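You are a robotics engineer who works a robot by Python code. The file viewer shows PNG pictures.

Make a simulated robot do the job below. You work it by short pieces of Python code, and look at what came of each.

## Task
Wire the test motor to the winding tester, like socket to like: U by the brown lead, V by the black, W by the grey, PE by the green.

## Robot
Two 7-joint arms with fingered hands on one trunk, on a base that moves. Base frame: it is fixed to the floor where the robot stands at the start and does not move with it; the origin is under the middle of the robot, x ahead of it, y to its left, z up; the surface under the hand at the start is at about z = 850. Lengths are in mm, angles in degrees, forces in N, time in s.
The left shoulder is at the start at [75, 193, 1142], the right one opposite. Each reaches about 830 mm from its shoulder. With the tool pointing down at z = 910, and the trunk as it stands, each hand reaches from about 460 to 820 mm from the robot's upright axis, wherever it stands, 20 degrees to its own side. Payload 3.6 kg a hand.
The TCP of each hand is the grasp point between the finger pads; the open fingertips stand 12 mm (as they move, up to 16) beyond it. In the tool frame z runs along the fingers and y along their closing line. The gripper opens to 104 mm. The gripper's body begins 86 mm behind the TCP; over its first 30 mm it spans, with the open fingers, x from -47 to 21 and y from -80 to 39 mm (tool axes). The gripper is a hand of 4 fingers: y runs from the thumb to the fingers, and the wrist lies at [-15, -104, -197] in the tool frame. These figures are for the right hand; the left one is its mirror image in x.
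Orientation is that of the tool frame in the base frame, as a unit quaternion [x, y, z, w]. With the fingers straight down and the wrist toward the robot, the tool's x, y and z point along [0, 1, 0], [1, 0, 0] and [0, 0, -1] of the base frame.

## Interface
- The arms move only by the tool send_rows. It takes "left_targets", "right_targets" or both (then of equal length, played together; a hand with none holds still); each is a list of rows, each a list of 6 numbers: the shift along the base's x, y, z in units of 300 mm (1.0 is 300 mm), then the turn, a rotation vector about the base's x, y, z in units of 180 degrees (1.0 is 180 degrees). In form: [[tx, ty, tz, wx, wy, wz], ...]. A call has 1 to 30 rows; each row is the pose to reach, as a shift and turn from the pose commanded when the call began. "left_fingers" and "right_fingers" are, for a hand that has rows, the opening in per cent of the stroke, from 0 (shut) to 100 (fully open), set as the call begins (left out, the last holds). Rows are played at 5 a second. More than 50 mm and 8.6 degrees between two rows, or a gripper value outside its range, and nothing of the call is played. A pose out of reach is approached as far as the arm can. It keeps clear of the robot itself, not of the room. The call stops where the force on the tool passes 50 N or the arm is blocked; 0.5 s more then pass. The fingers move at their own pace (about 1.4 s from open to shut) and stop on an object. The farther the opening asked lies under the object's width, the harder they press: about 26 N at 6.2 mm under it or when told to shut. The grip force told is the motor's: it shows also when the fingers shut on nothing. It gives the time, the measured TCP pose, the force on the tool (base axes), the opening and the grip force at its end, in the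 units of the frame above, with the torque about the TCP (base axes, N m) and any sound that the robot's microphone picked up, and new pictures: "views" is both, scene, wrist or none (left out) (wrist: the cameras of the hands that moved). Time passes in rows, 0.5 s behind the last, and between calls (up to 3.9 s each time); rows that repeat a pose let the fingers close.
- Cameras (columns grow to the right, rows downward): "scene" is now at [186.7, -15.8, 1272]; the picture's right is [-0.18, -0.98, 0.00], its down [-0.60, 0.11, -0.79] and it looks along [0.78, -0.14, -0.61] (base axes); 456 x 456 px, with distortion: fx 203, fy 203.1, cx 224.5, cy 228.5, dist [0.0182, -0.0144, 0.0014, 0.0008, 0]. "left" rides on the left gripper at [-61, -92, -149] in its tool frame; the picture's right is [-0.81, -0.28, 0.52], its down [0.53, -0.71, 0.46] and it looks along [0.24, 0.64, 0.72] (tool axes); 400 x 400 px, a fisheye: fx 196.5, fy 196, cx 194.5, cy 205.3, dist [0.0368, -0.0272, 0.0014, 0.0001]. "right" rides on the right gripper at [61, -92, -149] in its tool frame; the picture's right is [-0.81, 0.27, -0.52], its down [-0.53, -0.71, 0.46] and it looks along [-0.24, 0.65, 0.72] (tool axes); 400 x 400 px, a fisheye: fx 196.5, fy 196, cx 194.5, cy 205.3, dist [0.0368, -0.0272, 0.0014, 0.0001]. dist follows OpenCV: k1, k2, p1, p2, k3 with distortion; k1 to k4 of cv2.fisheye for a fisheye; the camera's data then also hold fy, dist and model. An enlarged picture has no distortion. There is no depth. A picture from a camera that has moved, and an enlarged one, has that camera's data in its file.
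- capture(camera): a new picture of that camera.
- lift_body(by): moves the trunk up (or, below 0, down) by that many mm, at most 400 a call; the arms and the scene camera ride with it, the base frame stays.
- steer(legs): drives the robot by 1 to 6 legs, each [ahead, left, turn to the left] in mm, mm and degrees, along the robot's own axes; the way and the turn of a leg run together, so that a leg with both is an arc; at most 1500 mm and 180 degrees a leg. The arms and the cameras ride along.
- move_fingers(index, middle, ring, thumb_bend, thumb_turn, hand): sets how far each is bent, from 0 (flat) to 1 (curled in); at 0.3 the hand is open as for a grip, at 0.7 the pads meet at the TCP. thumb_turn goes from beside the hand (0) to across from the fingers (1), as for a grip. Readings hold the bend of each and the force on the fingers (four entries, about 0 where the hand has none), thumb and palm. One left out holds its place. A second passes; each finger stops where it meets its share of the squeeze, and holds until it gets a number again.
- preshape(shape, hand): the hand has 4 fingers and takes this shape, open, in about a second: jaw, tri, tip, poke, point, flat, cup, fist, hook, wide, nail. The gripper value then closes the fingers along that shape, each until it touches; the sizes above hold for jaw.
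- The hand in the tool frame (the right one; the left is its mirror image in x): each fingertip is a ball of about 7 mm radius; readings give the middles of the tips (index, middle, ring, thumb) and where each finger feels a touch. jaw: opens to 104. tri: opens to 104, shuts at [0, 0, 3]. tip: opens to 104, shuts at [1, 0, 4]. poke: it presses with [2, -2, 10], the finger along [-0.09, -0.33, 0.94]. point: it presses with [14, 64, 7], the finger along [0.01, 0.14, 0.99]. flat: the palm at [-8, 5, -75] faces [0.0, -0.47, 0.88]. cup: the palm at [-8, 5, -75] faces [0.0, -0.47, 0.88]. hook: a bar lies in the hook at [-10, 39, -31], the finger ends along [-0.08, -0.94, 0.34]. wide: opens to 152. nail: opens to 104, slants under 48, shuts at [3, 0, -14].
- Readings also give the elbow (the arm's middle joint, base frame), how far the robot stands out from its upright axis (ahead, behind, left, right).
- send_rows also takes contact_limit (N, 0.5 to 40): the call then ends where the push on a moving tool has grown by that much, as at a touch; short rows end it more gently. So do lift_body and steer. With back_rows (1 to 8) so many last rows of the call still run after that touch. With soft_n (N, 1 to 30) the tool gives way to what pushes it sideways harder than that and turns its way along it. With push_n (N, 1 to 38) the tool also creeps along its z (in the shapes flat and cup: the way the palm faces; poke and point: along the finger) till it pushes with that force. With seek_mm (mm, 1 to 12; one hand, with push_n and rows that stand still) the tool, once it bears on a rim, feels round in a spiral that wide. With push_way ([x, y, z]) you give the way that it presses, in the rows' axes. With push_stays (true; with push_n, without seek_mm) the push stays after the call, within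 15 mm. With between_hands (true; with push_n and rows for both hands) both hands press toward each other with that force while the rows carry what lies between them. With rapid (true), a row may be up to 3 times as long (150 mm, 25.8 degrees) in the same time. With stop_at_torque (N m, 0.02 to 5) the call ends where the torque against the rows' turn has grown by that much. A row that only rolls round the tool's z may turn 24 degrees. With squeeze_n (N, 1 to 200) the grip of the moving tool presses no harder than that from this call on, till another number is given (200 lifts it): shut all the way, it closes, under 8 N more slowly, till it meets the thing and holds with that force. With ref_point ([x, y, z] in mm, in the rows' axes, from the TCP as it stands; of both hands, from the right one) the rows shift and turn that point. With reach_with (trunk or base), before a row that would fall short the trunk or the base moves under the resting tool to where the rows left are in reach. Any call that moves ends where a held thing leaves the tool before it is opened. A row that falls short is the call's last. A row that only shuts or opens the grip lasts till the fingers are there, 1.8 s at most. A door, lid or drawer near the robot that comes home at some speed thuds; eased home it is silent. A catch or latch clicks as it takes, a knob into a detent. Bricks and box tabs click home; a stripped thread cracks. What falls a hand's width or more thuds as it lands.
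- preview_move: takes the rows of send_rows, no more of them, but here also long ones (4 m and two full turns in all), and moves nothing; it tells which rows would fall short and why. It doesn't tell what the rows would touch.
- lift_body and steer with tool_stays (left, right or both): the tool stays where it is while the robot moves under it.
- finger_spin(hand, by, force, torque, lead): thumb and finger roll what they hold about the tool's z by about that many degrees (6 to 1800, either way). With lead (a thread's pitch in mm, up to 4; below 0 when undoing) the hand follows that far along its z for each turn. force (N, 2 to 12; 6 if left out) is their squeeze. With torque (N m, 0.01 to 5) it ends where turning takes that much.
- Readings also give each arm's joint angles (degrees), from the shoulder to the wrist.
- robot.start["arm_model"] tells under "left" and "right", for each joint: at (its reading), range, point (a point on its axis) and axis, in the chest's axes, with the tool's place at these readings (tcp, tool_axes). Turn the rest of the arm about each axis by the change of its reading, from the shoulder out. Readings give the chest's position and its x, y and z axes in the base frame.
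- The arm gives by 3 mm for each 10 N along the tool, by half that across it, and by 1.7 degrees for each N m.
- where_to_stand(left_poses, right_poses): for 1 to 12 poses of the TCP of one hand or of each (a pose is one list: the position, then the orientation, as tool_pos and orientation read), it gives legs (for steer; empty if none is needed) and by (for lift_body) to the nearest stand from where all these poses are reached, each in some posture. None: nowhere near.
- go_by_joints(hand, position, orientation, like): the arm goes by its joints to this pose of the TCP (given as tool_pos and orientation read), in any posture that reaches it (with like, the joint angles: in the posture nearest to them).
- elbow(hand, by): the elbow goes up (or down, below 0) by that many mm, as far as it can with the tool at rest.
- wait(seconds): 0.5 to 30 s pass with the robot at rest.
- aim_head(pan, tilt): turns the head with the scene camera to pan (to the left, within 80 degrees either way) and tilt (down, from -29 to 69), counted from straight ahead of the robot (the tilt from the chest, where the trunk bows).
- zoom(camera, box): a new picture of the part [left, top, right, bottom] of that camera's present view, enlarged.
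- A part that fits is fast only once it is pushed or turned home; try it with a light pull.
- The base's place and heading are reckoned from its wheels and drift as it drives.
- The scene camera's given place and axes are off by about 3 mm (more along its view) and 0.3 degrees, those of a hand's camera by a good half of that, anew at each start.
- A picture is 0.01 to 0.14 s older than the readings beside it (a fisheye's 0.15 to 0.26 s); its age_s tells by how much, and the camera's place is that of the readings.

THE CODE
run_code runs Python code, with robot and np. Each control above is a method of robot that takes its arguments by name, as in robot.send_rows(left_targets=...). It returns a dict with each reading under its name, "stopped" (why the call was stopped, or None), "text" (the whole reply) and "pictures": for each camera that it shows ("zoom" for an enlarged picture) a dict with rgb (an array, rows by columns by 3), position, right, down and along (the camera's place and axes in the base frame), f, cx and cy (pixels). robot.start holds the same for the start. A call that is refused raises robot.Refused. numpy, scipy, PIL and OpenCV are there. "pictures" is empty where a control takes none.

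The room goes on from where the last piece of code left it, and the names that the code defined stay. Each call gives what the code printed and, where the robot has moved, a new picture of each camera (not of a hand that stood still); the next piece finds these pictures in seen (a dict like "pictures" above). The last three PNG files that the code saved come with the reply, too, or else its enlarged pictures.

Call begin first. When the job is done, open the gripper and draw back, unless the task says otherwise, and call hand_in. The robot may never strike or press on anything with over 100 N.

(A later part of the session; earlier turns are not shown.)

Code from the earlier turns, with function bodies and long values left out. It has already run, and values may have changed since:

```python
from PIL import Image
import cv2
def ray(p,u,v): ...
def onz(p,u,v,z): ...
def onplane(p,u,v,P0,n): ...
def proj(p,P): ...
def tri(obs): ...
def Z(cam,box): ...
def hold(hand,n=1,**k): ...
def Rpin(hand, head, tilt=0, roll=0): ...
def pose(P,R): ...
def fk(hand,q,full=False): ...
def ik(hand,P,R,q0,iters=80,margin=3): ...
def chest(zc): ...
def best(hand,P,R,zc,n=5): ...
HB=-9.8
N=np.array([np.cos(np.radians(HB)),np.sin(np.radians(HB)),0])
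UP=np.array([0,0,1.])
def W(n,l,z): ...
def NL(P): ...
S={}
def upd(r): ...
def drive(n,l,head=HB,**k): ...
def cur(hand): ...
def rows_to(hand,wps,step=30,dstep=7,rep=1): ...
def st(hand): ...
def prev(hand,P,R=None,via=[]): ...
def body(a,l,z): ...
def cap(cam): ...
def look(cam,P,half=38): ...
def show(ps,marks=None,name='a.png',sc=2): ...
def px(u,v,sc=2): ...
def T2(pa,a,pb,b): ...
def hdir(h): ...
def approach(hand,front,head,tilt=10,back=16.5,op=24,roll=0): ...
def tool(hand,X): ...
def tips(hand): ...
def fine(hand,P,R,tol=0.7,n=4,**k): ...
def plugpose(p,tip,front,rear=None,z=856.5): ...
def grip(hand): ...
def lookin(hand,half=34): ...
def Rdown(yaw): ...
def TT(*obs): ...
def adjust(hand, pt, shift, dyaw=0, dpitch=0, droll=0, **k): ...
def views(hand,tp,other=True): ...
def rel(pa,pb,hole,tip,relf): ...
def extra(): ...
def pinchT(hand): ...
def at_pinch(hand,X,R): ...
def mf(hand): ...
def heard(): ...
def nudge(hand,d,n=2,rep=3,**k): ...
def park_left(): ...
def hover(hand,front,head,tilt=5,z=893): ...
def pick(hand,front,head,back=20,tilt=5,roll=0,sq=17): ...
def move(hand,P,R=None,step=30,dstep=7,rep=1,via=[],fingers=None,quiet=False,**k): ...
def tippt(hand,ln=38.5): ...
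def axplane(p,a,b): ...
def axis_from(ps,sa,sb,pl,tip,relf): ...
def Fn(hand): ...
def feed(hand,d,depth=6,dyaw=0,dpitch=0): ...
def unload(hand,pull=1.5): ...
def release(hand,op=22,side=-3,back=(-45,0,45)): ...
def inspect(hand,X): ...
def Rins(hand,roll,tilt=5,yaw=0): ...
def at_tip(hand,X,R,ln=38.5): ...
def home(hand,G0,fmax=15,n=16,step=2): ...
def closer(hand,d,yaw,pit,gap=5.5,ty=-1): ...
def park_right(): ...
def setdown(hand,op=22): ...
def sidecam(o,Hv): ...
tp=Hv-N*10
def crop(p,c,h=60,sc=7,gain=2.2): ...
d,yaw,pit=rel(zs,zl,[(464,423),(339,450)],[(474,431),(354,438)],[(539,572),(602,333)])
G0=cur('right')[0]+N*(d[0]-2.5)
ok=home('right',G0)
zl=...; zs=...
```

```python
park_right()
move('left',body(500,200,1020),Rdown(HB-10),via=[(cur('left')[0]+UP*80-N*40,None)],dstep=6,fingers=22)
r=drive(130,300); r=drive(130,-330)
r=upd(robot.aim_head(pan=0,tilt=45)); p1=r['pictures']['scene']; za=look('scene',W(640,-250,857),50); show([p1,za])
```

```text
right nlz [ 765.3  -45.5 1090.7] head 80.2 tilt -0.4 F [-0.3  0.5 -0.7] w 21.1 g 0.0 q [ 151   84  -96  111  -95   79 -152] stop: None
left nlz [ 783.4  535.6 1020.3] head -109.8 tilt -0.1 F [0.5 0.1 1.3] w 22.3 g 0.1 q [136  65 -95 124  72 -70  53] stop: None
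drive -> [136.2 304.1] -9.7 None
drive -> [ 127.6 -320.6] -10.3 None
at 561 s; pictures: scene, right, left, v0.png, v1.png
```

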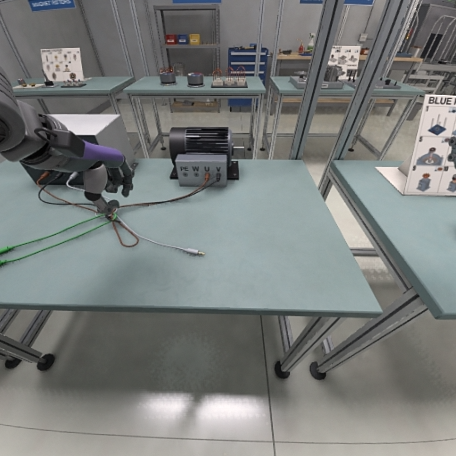

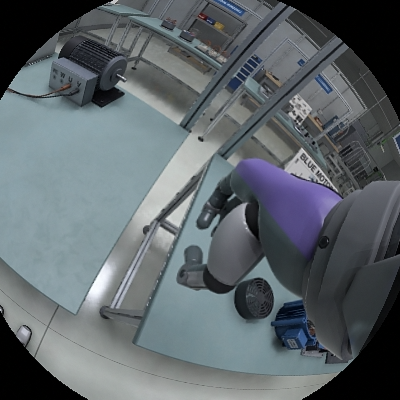

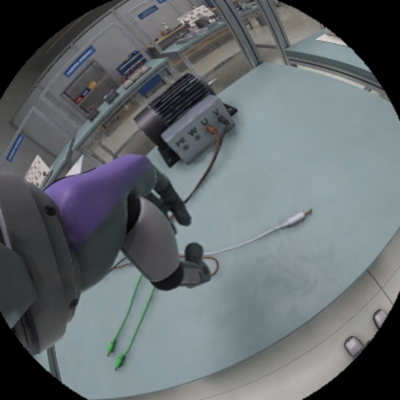

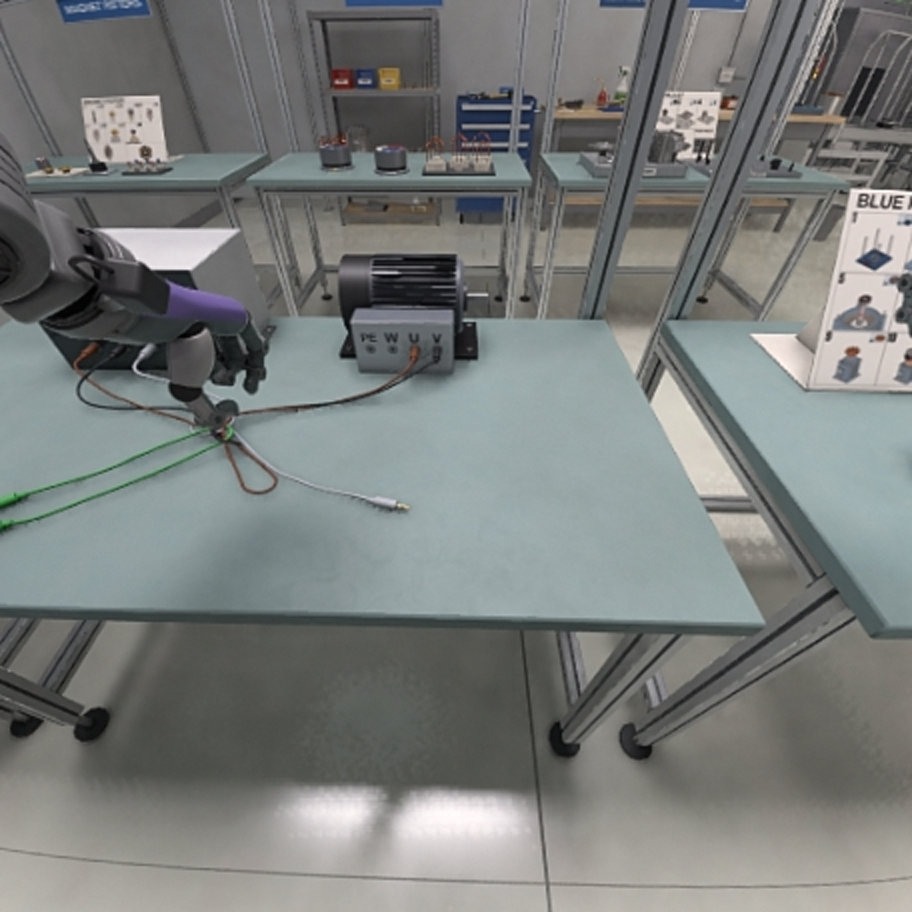

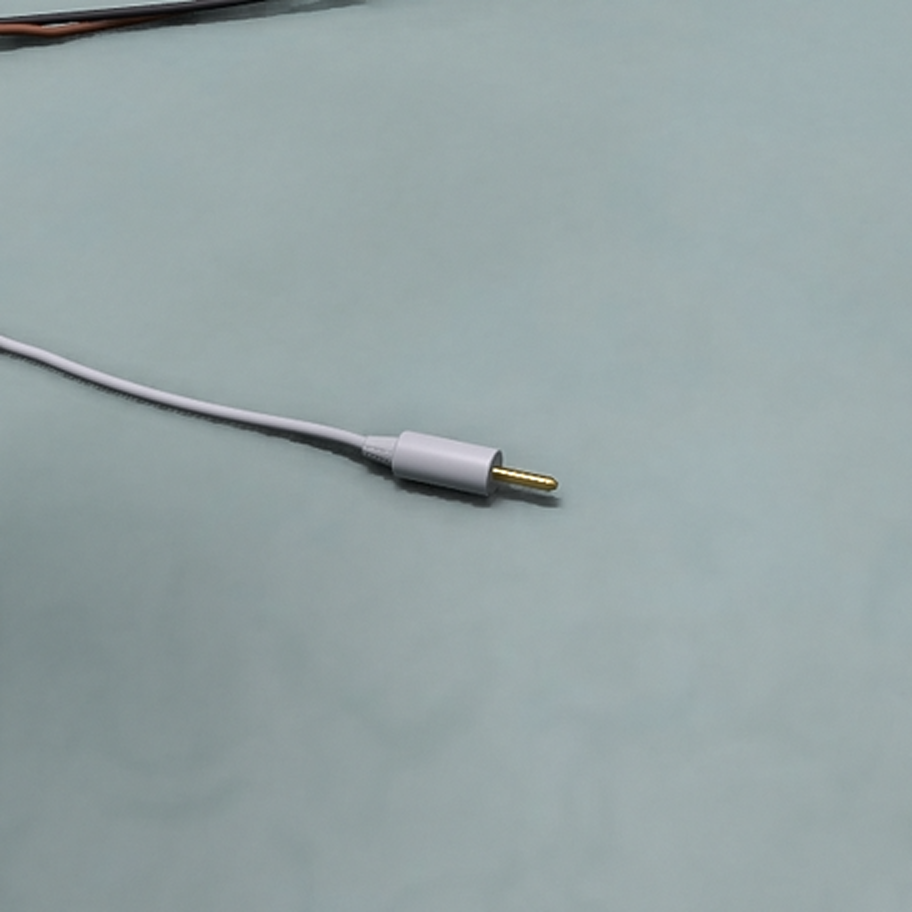

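```python
fF,hF=plugpose(za,(558,485),(493,473),(398,455))
print('board corner',NL(onz(p1,*px(808,388),850)),'W',NL(onz(p1,*px(392,350),899.3)))
zb=hover('left',fF,hF,tilt=5); show([zb])
```

```text
front [ 636.3 -260.6  856.5] head -113.3 pin 19.1 barrel 28.3
board corner [ 899.1 -958.8  850. ] W [ 948.5 -230.   899.3]
left nlz [ 642.6 -236.5  892.5] head -113.2 tilt 4.9 F [-0.3 -0.1 -0.1] w 22.3 g 0.0 q [ 119   48 -102  120   50  -60   73] stop: None
at 563 s; pictures: scene, left, v0.png
```

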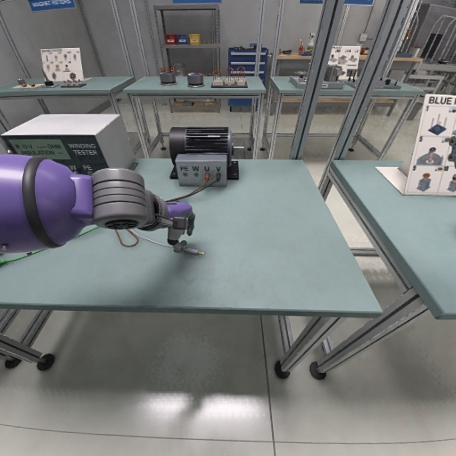

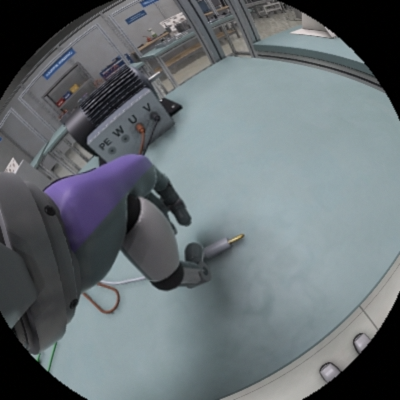

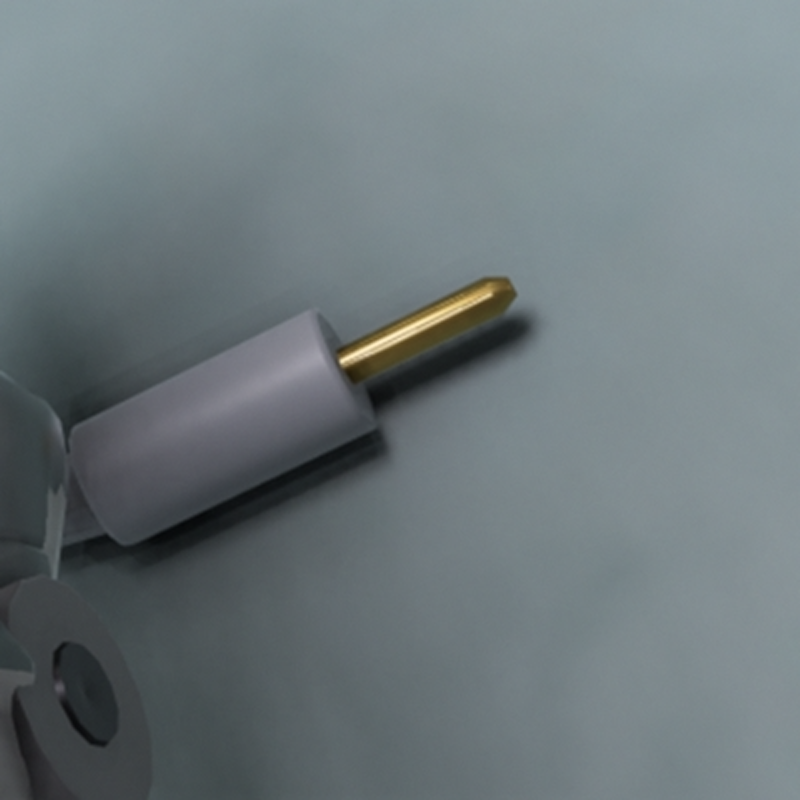

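```python
front,head=plugpose(zb,(516,288),(347,367),(98,486))
pick('left',front,head,back=19.5,tilt=5)
assert S['left_width']>3
P,R=cur('left')
move('left',W(690,-160,950),Rins('left',-17,yaw=0),via=[(P+W(5,10,60),None)],step=15,dstep=5); grip('left')
r=drive(285,-390,contact_limit=4); grip('left'); st('left')
r=upd(robot.aim_head(pan=10,tilt=45)); p1=r['pictures']['scene']; zs=look('scene',W(940,-240,895),38); z0=lookin('left'); show([p1,zs,z0])
```

```text
front [ 639.1 -258.6  856.5] head -115.4 pin 17.9 barrel 27.7
left nlz [ 645.2 -239.7  847.5] head -115.8 tilt 5.1 F [-0.2  0.1  0. ] w 22.3 g 0.1 q [ 113   47 -103  116   45  -54   71] stop: None
down [array([ 663.9, -247.2,  856.7]), array([ 627.7, -235.7,  858.6])] [1.8, 0.1, 0.0, 0.0, 2.4, 0.0]
w 9.4 g 4.7 [-3.9, 10.1, -14.4] [-2.2, -12.7, -15.6] [6.8, 0.1, 0.0, 0.1, 4.9, 0.0] None
w 8.0 g 4.9 [-4.2, 10.2, -13.0] [-2.2, -12.7, -15.6] [4.3, 0.0, 0.0, 0.0, 4.1, 0.1] None
w 6.5 g 16.6 [-3.4, 9.1, -14.6] [-2.2, -12.6, -14.7] [15.3, 0.0, 0.1, 0.0, 14.8, 0.0] None
left nlz [ 690.  -159.   949.4] head -8.1 tilt 4.7 F [-0.8 -0.  -0.5] w 6.5 g 16.9 q [ 121   36  -89   92   76 -106  147] stop: None
w 6.5 g 16.9 [-3.4, 9.1, -14.6] [-2.2, -12.6, -14.7] [15.6, 0.0, 0.0, 0.1, 14.8, 0.1] None
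drive -> [ 286.3 -394. ] -10.4 None
w 6.5 g 16.8 [-3.4, 9.1, -14.6] [-2.2, -12.6, -14.7] [15.6, 0.0, 0.0, 0.0, 14.8, 0.1] None
left nlz [ 845.5 -227.   949.9] head -8.2 tilt 4.7 F [-0.2 -0.3 -0.5] w 6.5 g 16.8 q [ 121   36  -89   92   76 -106  147] stop: None
at 586 s; pictures: scene, right, left, v0.png, v1.png, v2.png
```

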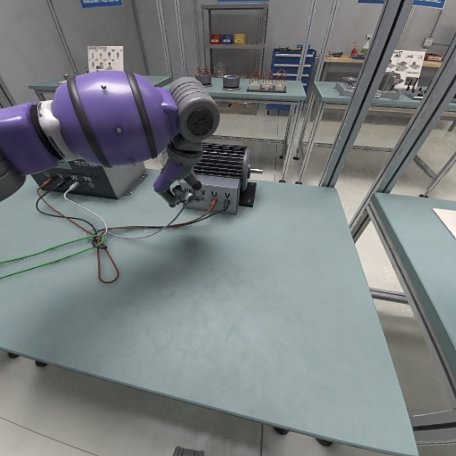

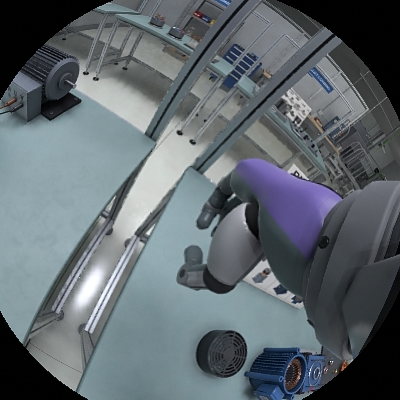

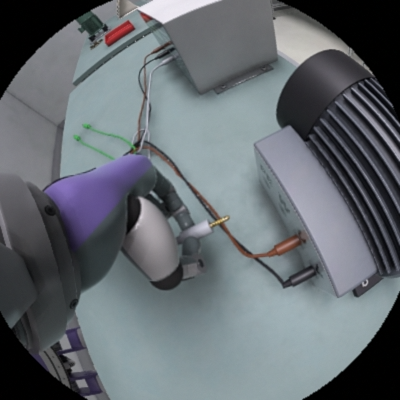

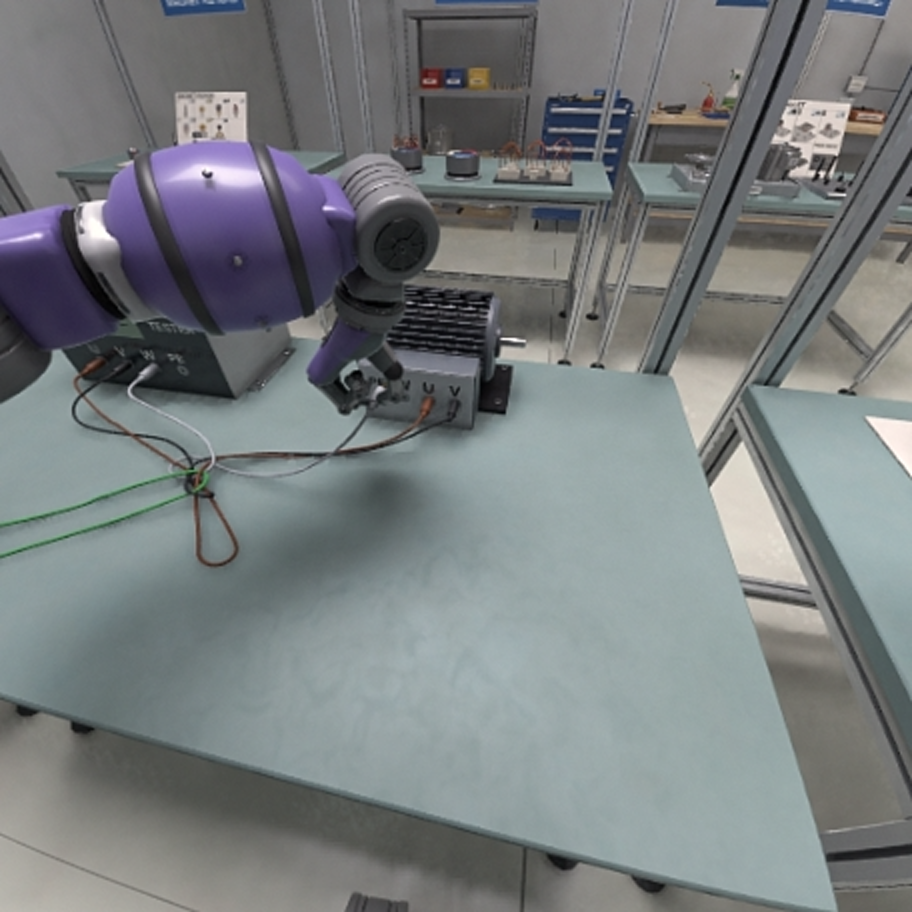

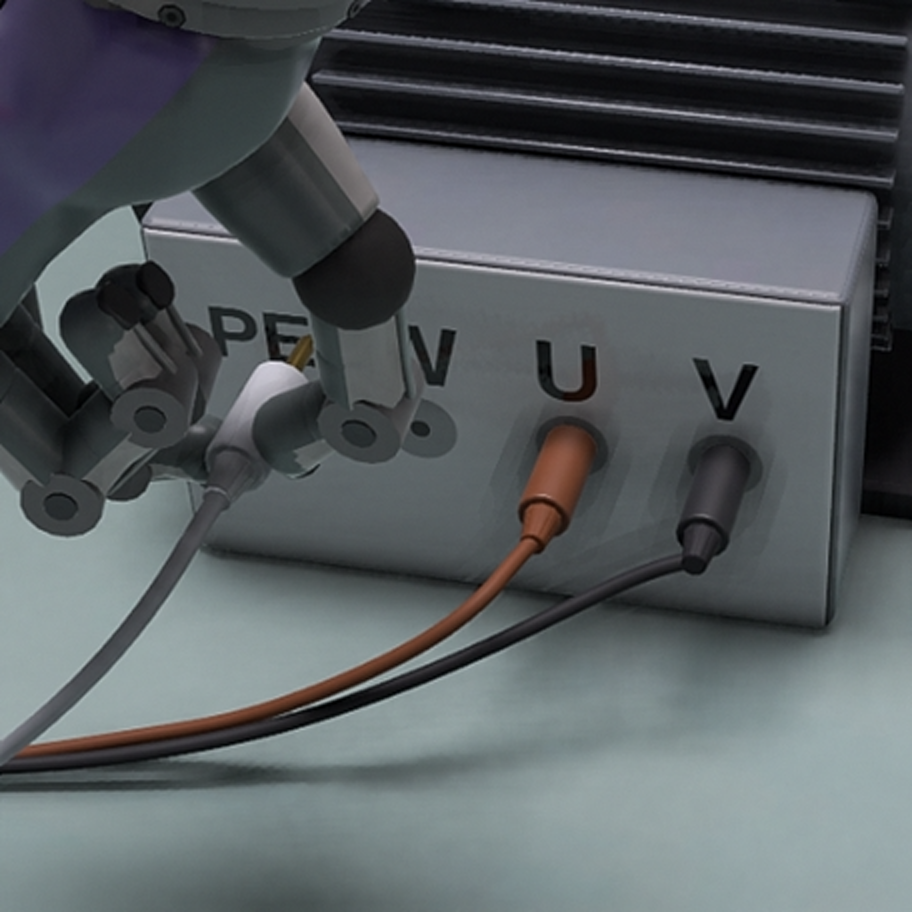

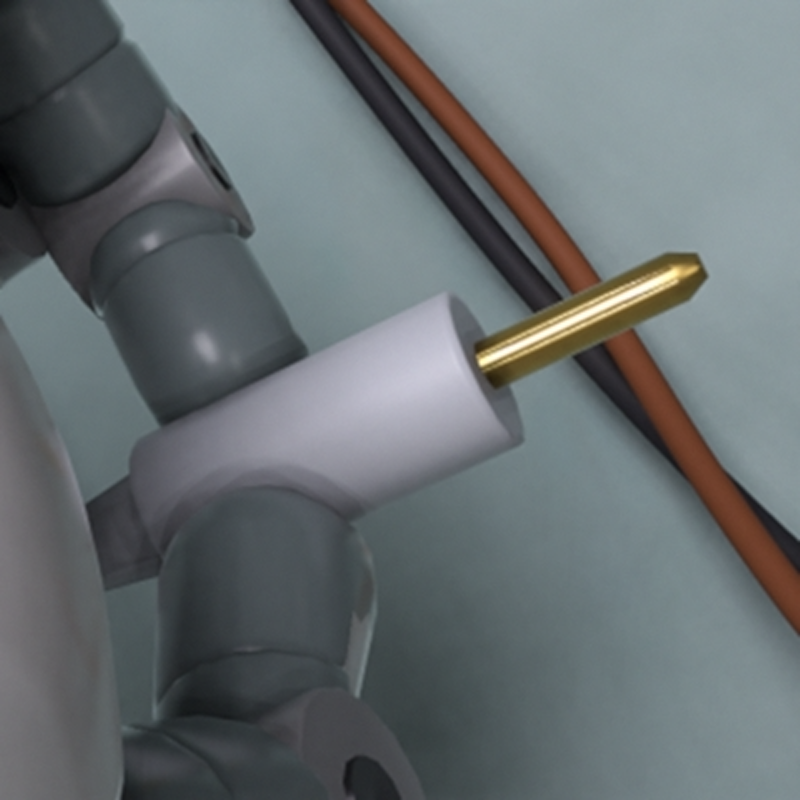

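```python
Hv=onz(zs,*px(421,429),899.3); print(NL(Hv),NL(onz(zs,*px(720,462),899.3))); Hv[2]=898
R=Rins('left',-17,yaw=0); G=at_tip('left',Hv+W(-22,0,3),R)
move('left',G,R,via=[(G+W(-8,4,28),R)],step=6,contact_limit=3)
sidecam('right',Hv)
tp=Hv-N*10
zs,zw,zl=views('left',tp)
```

```text
[ 942.9 -231.8  899.3] [ 941.9 -308.1  899.3]
left nlz [ 881.  -235.7  886.3] head -8.1 tilt 4.7 F [ 0.8  0.7 -0.8] w 6.5 g 17.1 q [115  30 -91  80  71 -99 143] stop: None
right nlz [ 781.7 -668.2 1065.9] head 110.4 tilt -0.0 F [ 0.5  0.2 -0.5] w 9.5 g 0.2 q [ 137   74  -89  110  -84   68 -172] stop: None
SHORT by 216.4
EXTRA ['left_touch: [[-2.2, 4.9, -13.6], -, -, [-2.6, -6.9, -14.5]]', 'right hand out of reach, approached as far as the arm can: row 6 (row 6: joint 7 at its end (1 is at the shoulder); short by 15.0 mm and 4.0 degrees)', "right joints allow a turn about the tool's z of: [300.0, 0.0]"]
at 592 s; pictures: scene, right, left, v0.png, v1.png, v2.png
```

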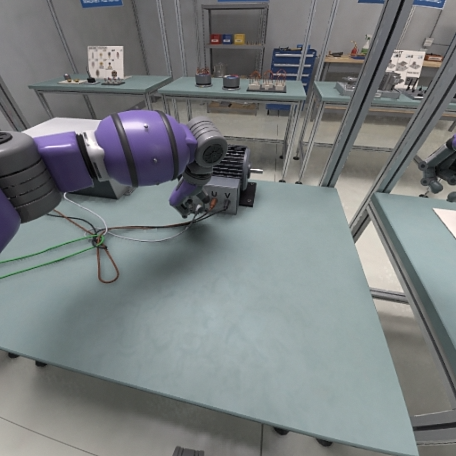

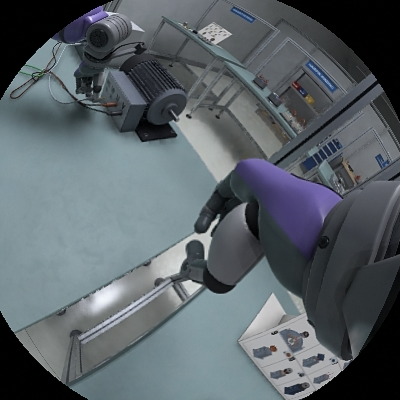

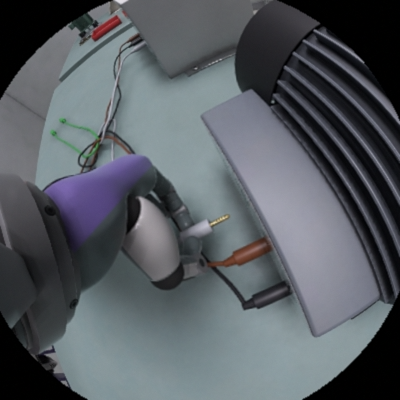

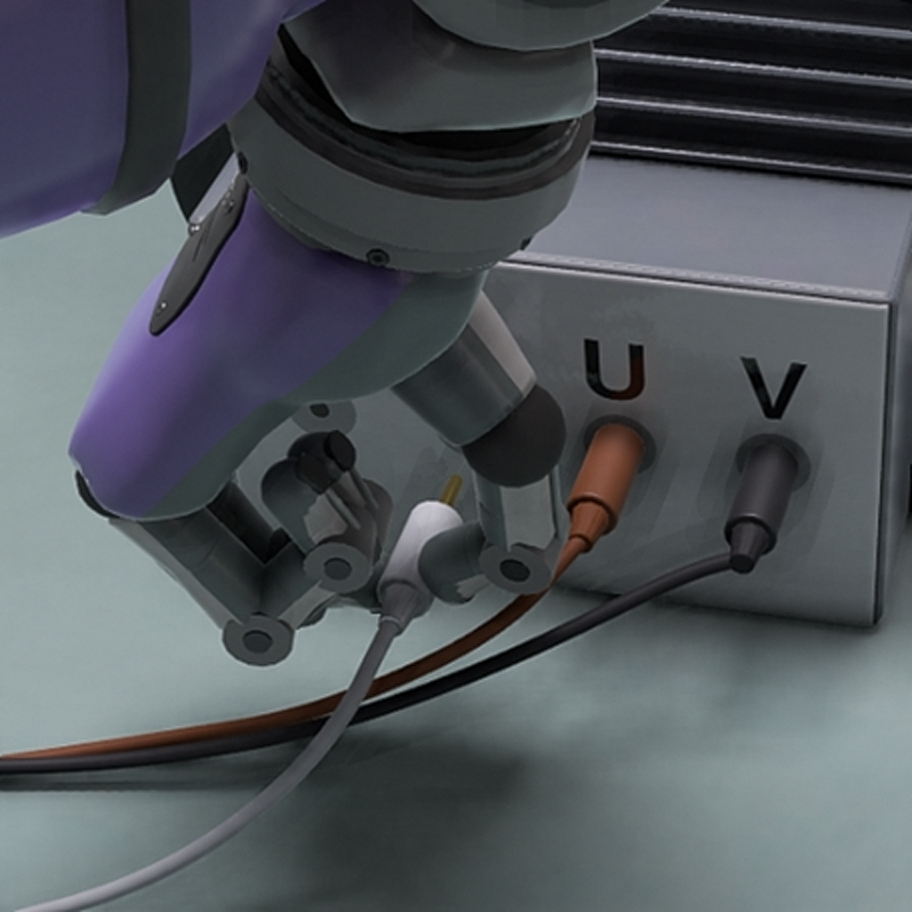

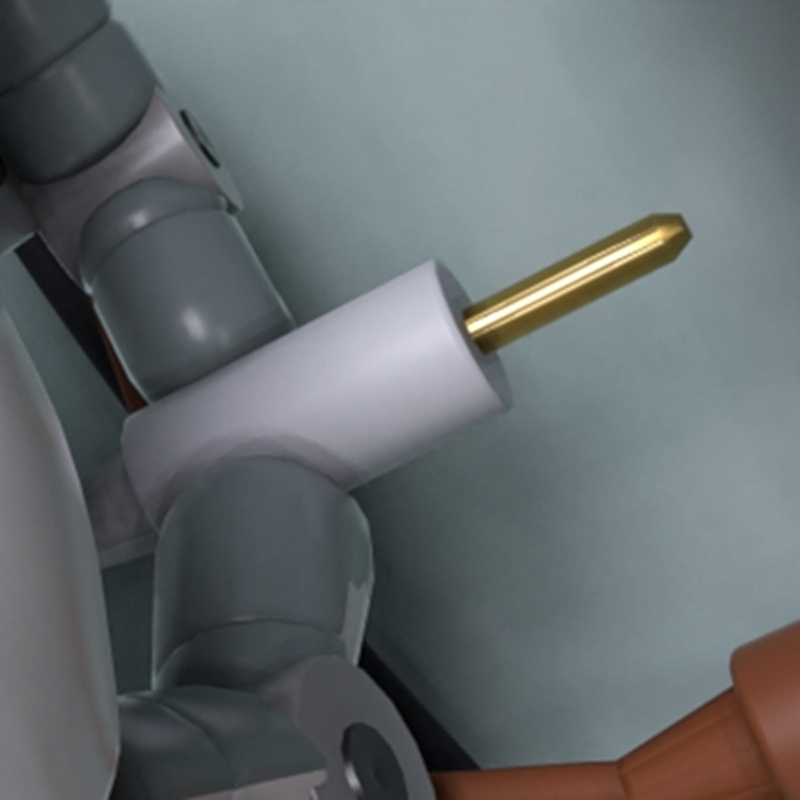

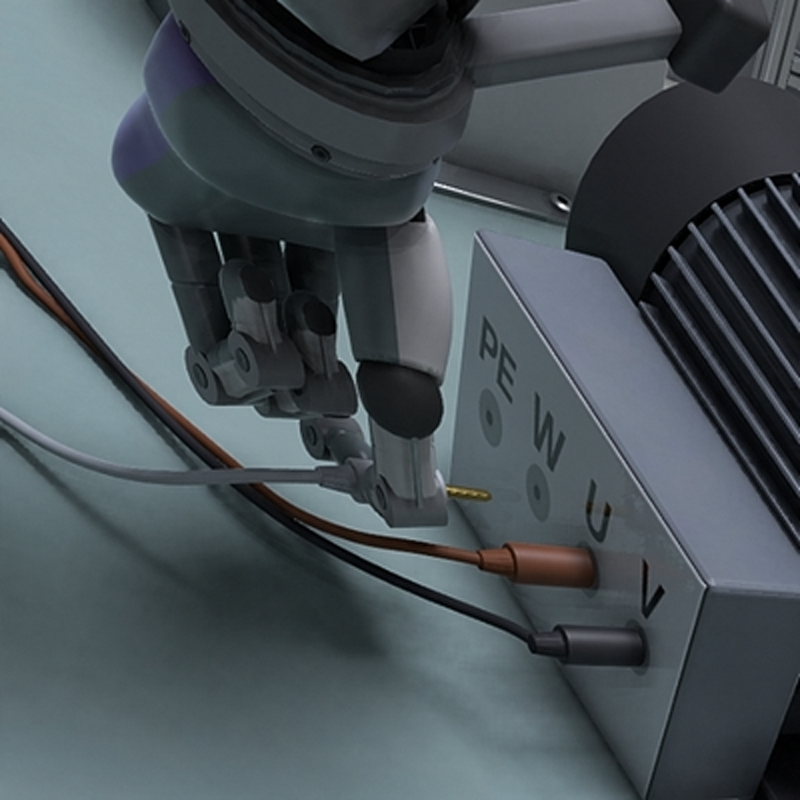

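```python
move('right',W(880,-500,960),Rdown(HB+30),dstep=5)
zs,zw,zl=views('left',tp)
```

```text
right nlz [ 879.1 -500.6  961.8] head 110.4 tilt -0.0 F [ 0.5 -0.2 -0.2] w 9.5 g 0.1 q [ 122   43  -94   97 -105   55 -151] stop: None
at 594 s; pictures: scene, right, v0.png, v1.png, v2.png
```

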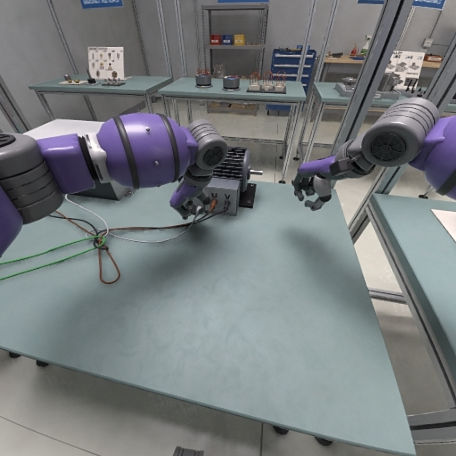

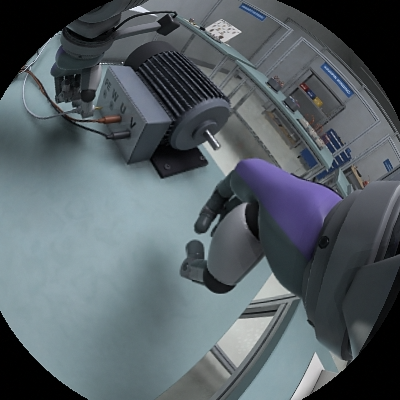

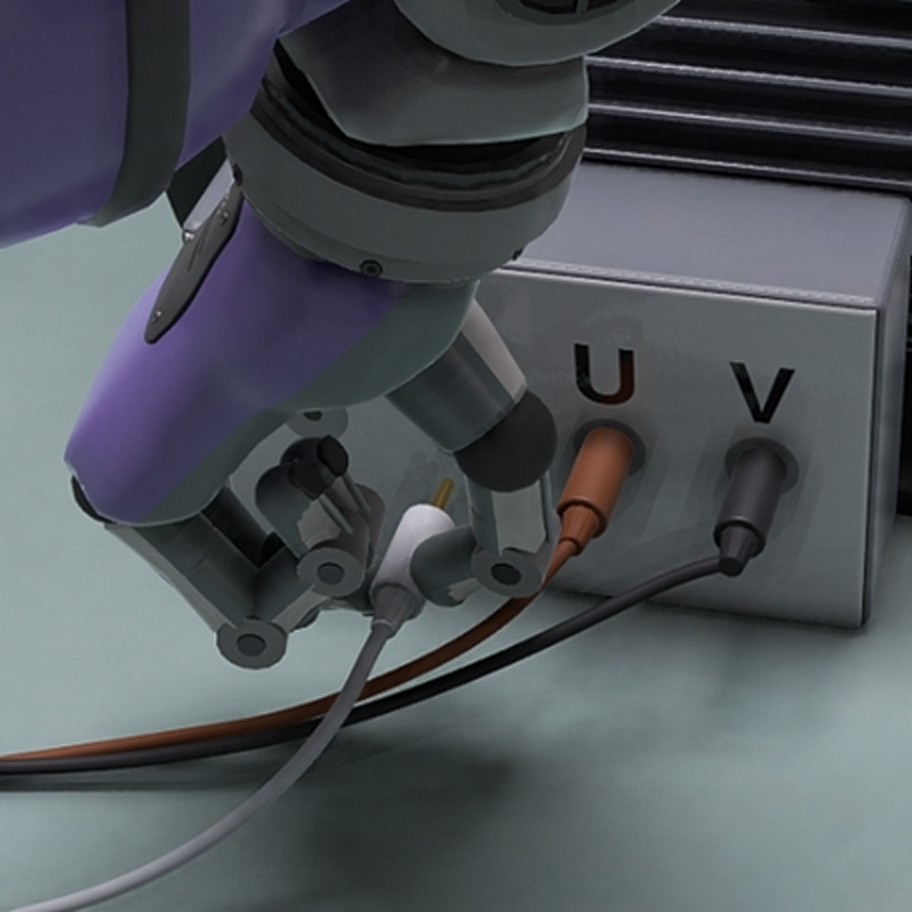

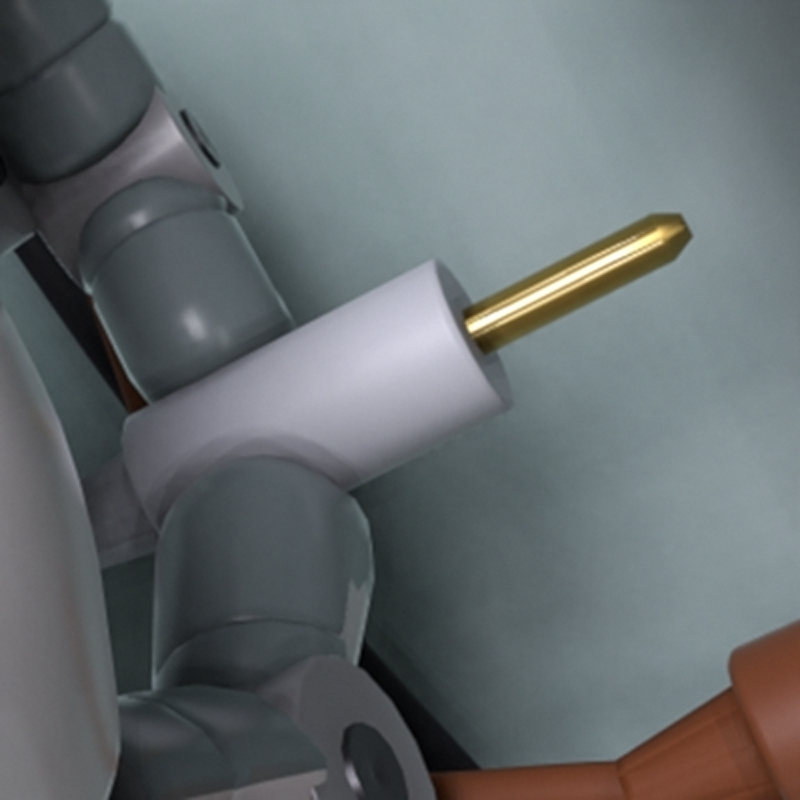

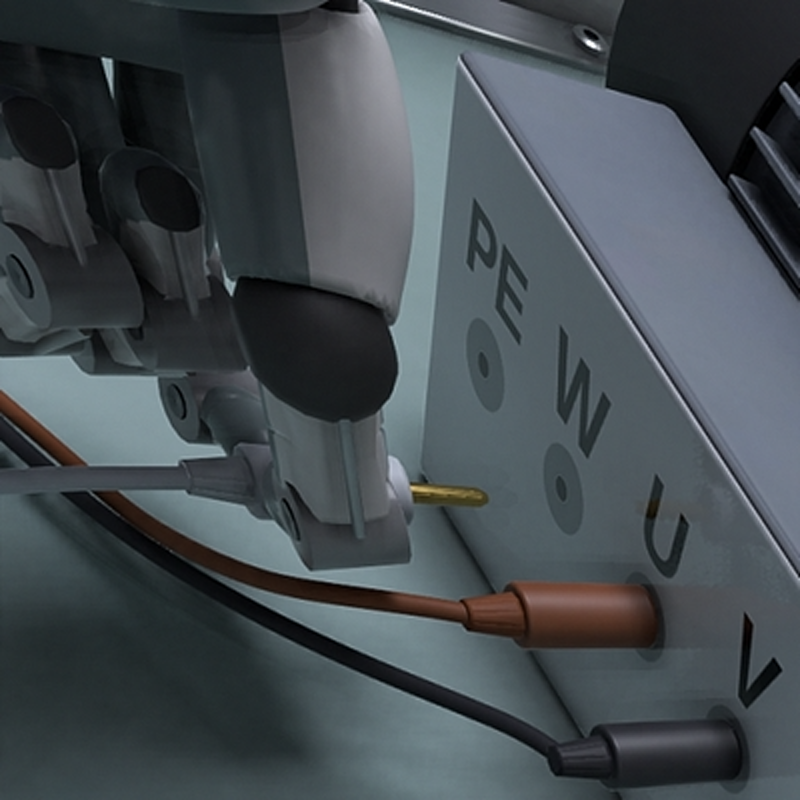

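```python
d,yaw,pit=rel(zs,zl,[(460,432),(562,488)],[(448,479),(488,499)],[(386,626),(186,477)])
print('ref U plug',rel(zs,zl,[(608,449),(649,616)],[(608,449),(649,616)],[(571,545),(467,613)]))
closer('left',d,yaw,pit,ty=-0.5)
zs,zw,zl=views('left',tp)
```

```text
hole [ 941.5 -232.3  899.5] hole-tip [16.7  1.   2.4] yaw -0.4 pitch -1.3 len 57.0 [0.6, 0.6] [0.9, 0.9] [0.7, 0.7]
hole [ 941.8 -270.4  898.9] hole-tip [0. 0. 0.] yaw -1.3 pitch -1.2 len 39.7 [0.4, 0.4] [0.4, 0.4] [0.5, 0.5]
ref U plug (array([0., 0., 0.]), np.float64(-1.2897522148701281), np.float64(-1.211360844298592))
left nlz [ 891.9 -234.8  888.5] head -8.6 tilt 5.9 F [-0.   0.1  0.6] w 6.5 g 16.8 q [115  29 -92  78  71 -96 141] stop: None
w 6.5 g 16.8 [-3.4, 9.1, -14.6] [-2.3, -11.5, -14.4] [15.4, 0.0, 0.1, 0.0, 14.8, 0.0] None
at 596 s; pictures: scene, left, v0.png, v1.png, v2.png
```

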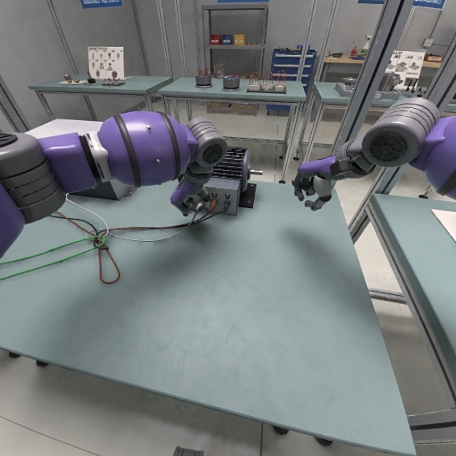

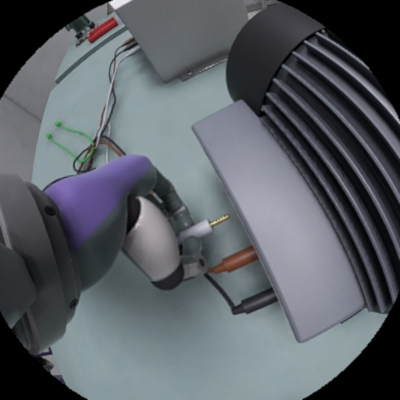

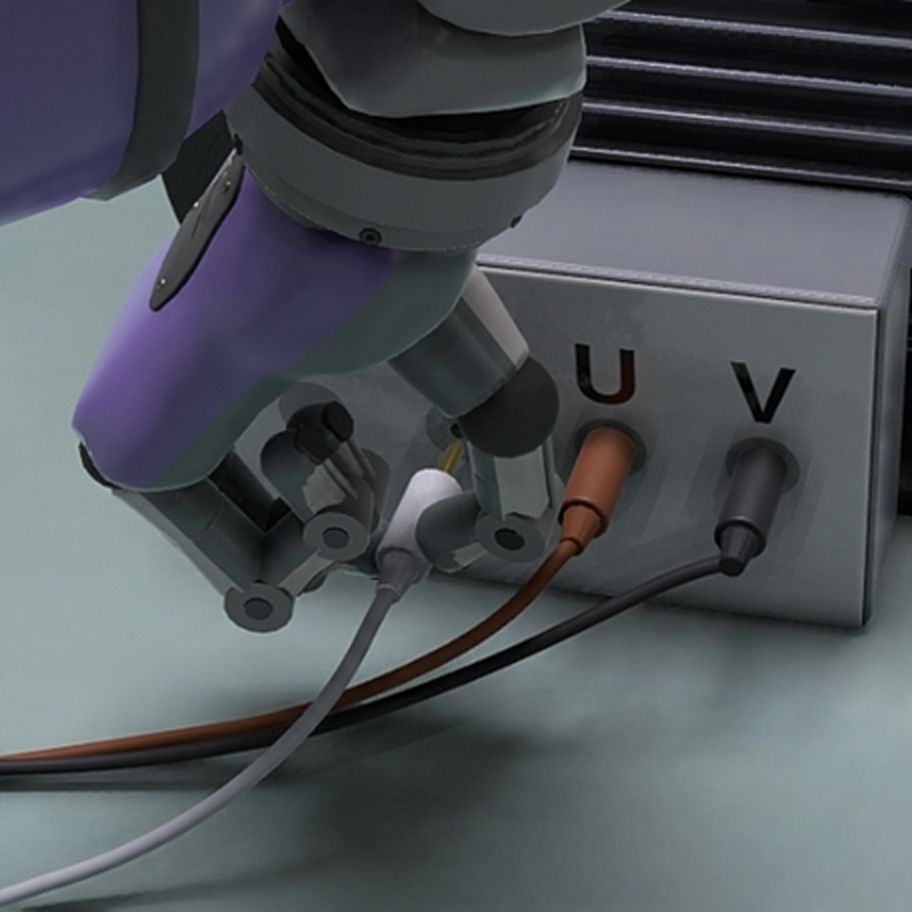

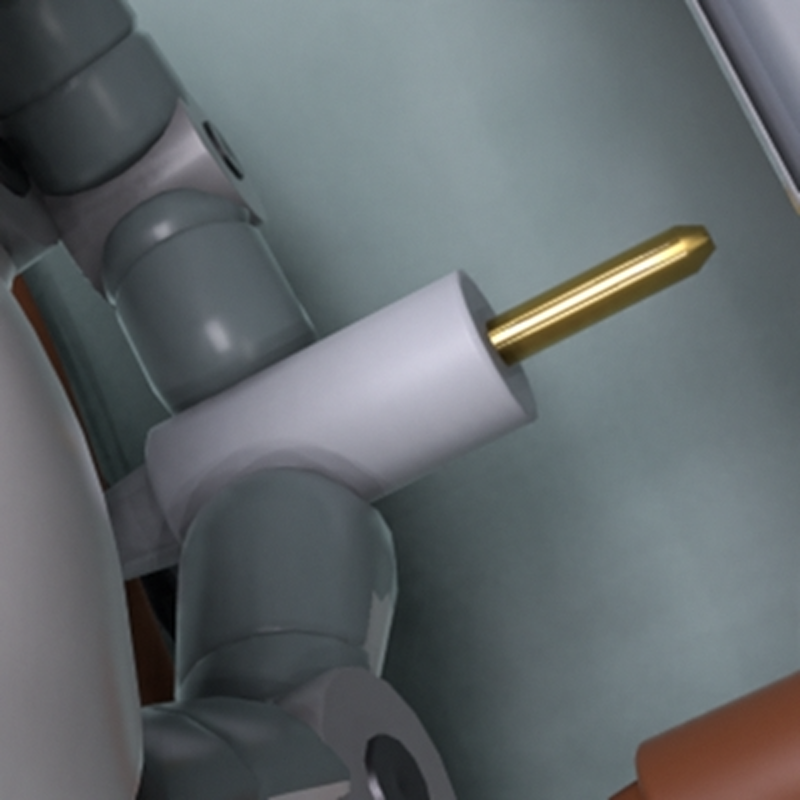

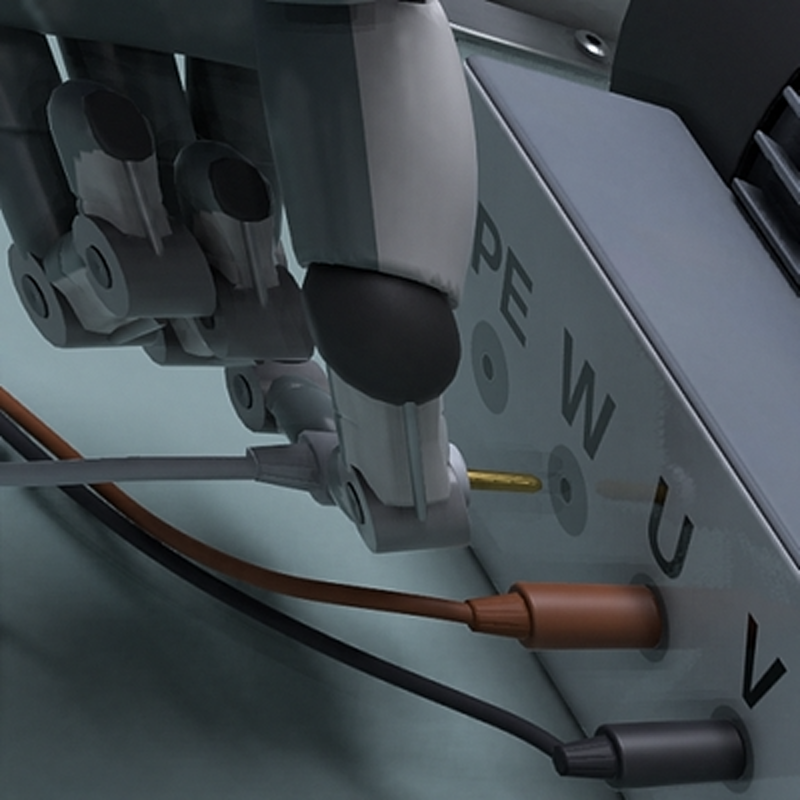

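```python
d,yaw,pit=rel(zs,zl,[(459,431),(566,490)],[(458,443),(543,485)],[(391,592),(254,465)])
def creep(hand,d,depth=4.5):
    G0=cur(hand)[0]+N*(d[0]-2.5); T=cur(hand)[0]+W(0,d[1],d[2])
    nudge(hand,(max(0,d[0]-3.5),d[1]*0.9,d[2]*0.9),n=2,rep=2)
    for i in range(8):
        dep=np.dot(cur(hand)[0]-G0,N)-2.5
        if dep>depth: break
        e=NL(T-cur(hand)[0]); c=np.clip(e[1:]*0.4,-0.6,0.6)*(dep<0)
        nudge(hand,(1.5,c[0],c[1]),n=2,rep=1,contact_limit=3)
        if S['stopped'] or Fn(hand)[0]<-2.5: break
    return G0
G0=creep('left',d)
zs,zw,zl=views('left',tp)
```

```text
hole [ 943.3 -231.3  898.2] hole-tip [ 6.5  1.4 -1.7] yaw -2.4 pitch 1.3 len 56.6 [0.5, 0.5] [0.2, 0.2] [0.2, 0.2]
tcp [ 894.4 -235.2  885.4] F [ 1.2 -0.2  0.5] w 6.5 ff [15.6, 0.1, 0.0, 0.1, 14.9, 0.0] [] 
tcp [ 895.8 -233.4  885.9] F [-0.   0.6 -0.4] w 6.5 ff [15.7, 0.0, 0.1, 0.0, 14.9, 0.0] [] 
tcp [ 896.2 -234.4  886.9] F [-0.7 -0.4  0. ] w 6.5 ff [15.5, 0.0, 0.0, 0.0, 14.9, 0.0] [] 
tcp [ 899.3 -232.4  886.2] F [-0.3  0.5  0. ] w 6.5 ff [15.6, 0.1, 0.0, 0.0, 14.9, 0.1] [] 
tcp [ 899.2 -233.6  886. ] F [-0.6  0.2  0.1] w 6.5 ff [15.6, 0.0, 0.0, 0.0, 14.9, 0.0] [] 
tcp [ 902.1 -232.5  886.2] F [-0.8  0.6  0.3] w 6.5 ff [15.7, 0.0, 0.1, 0.1, 15.0, 0.1] [] 
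tcp [ 902.9 -232.9  887.2] F [-1.  -0.5 -0.7] w 6.5 ff [15.9, 0.0, 0.0, 0.0, 14.8, 0.0] [] 
tcp [ 904.7 -233.2  885. ] F [-1.8  0.2  0.3] w 6.5 ff [15.8, 0.0, 0.1, 0.1, 14.9, 0.0] []
at 602 s; pictures: scene, left, v0.png, v1.png, v2.png
```

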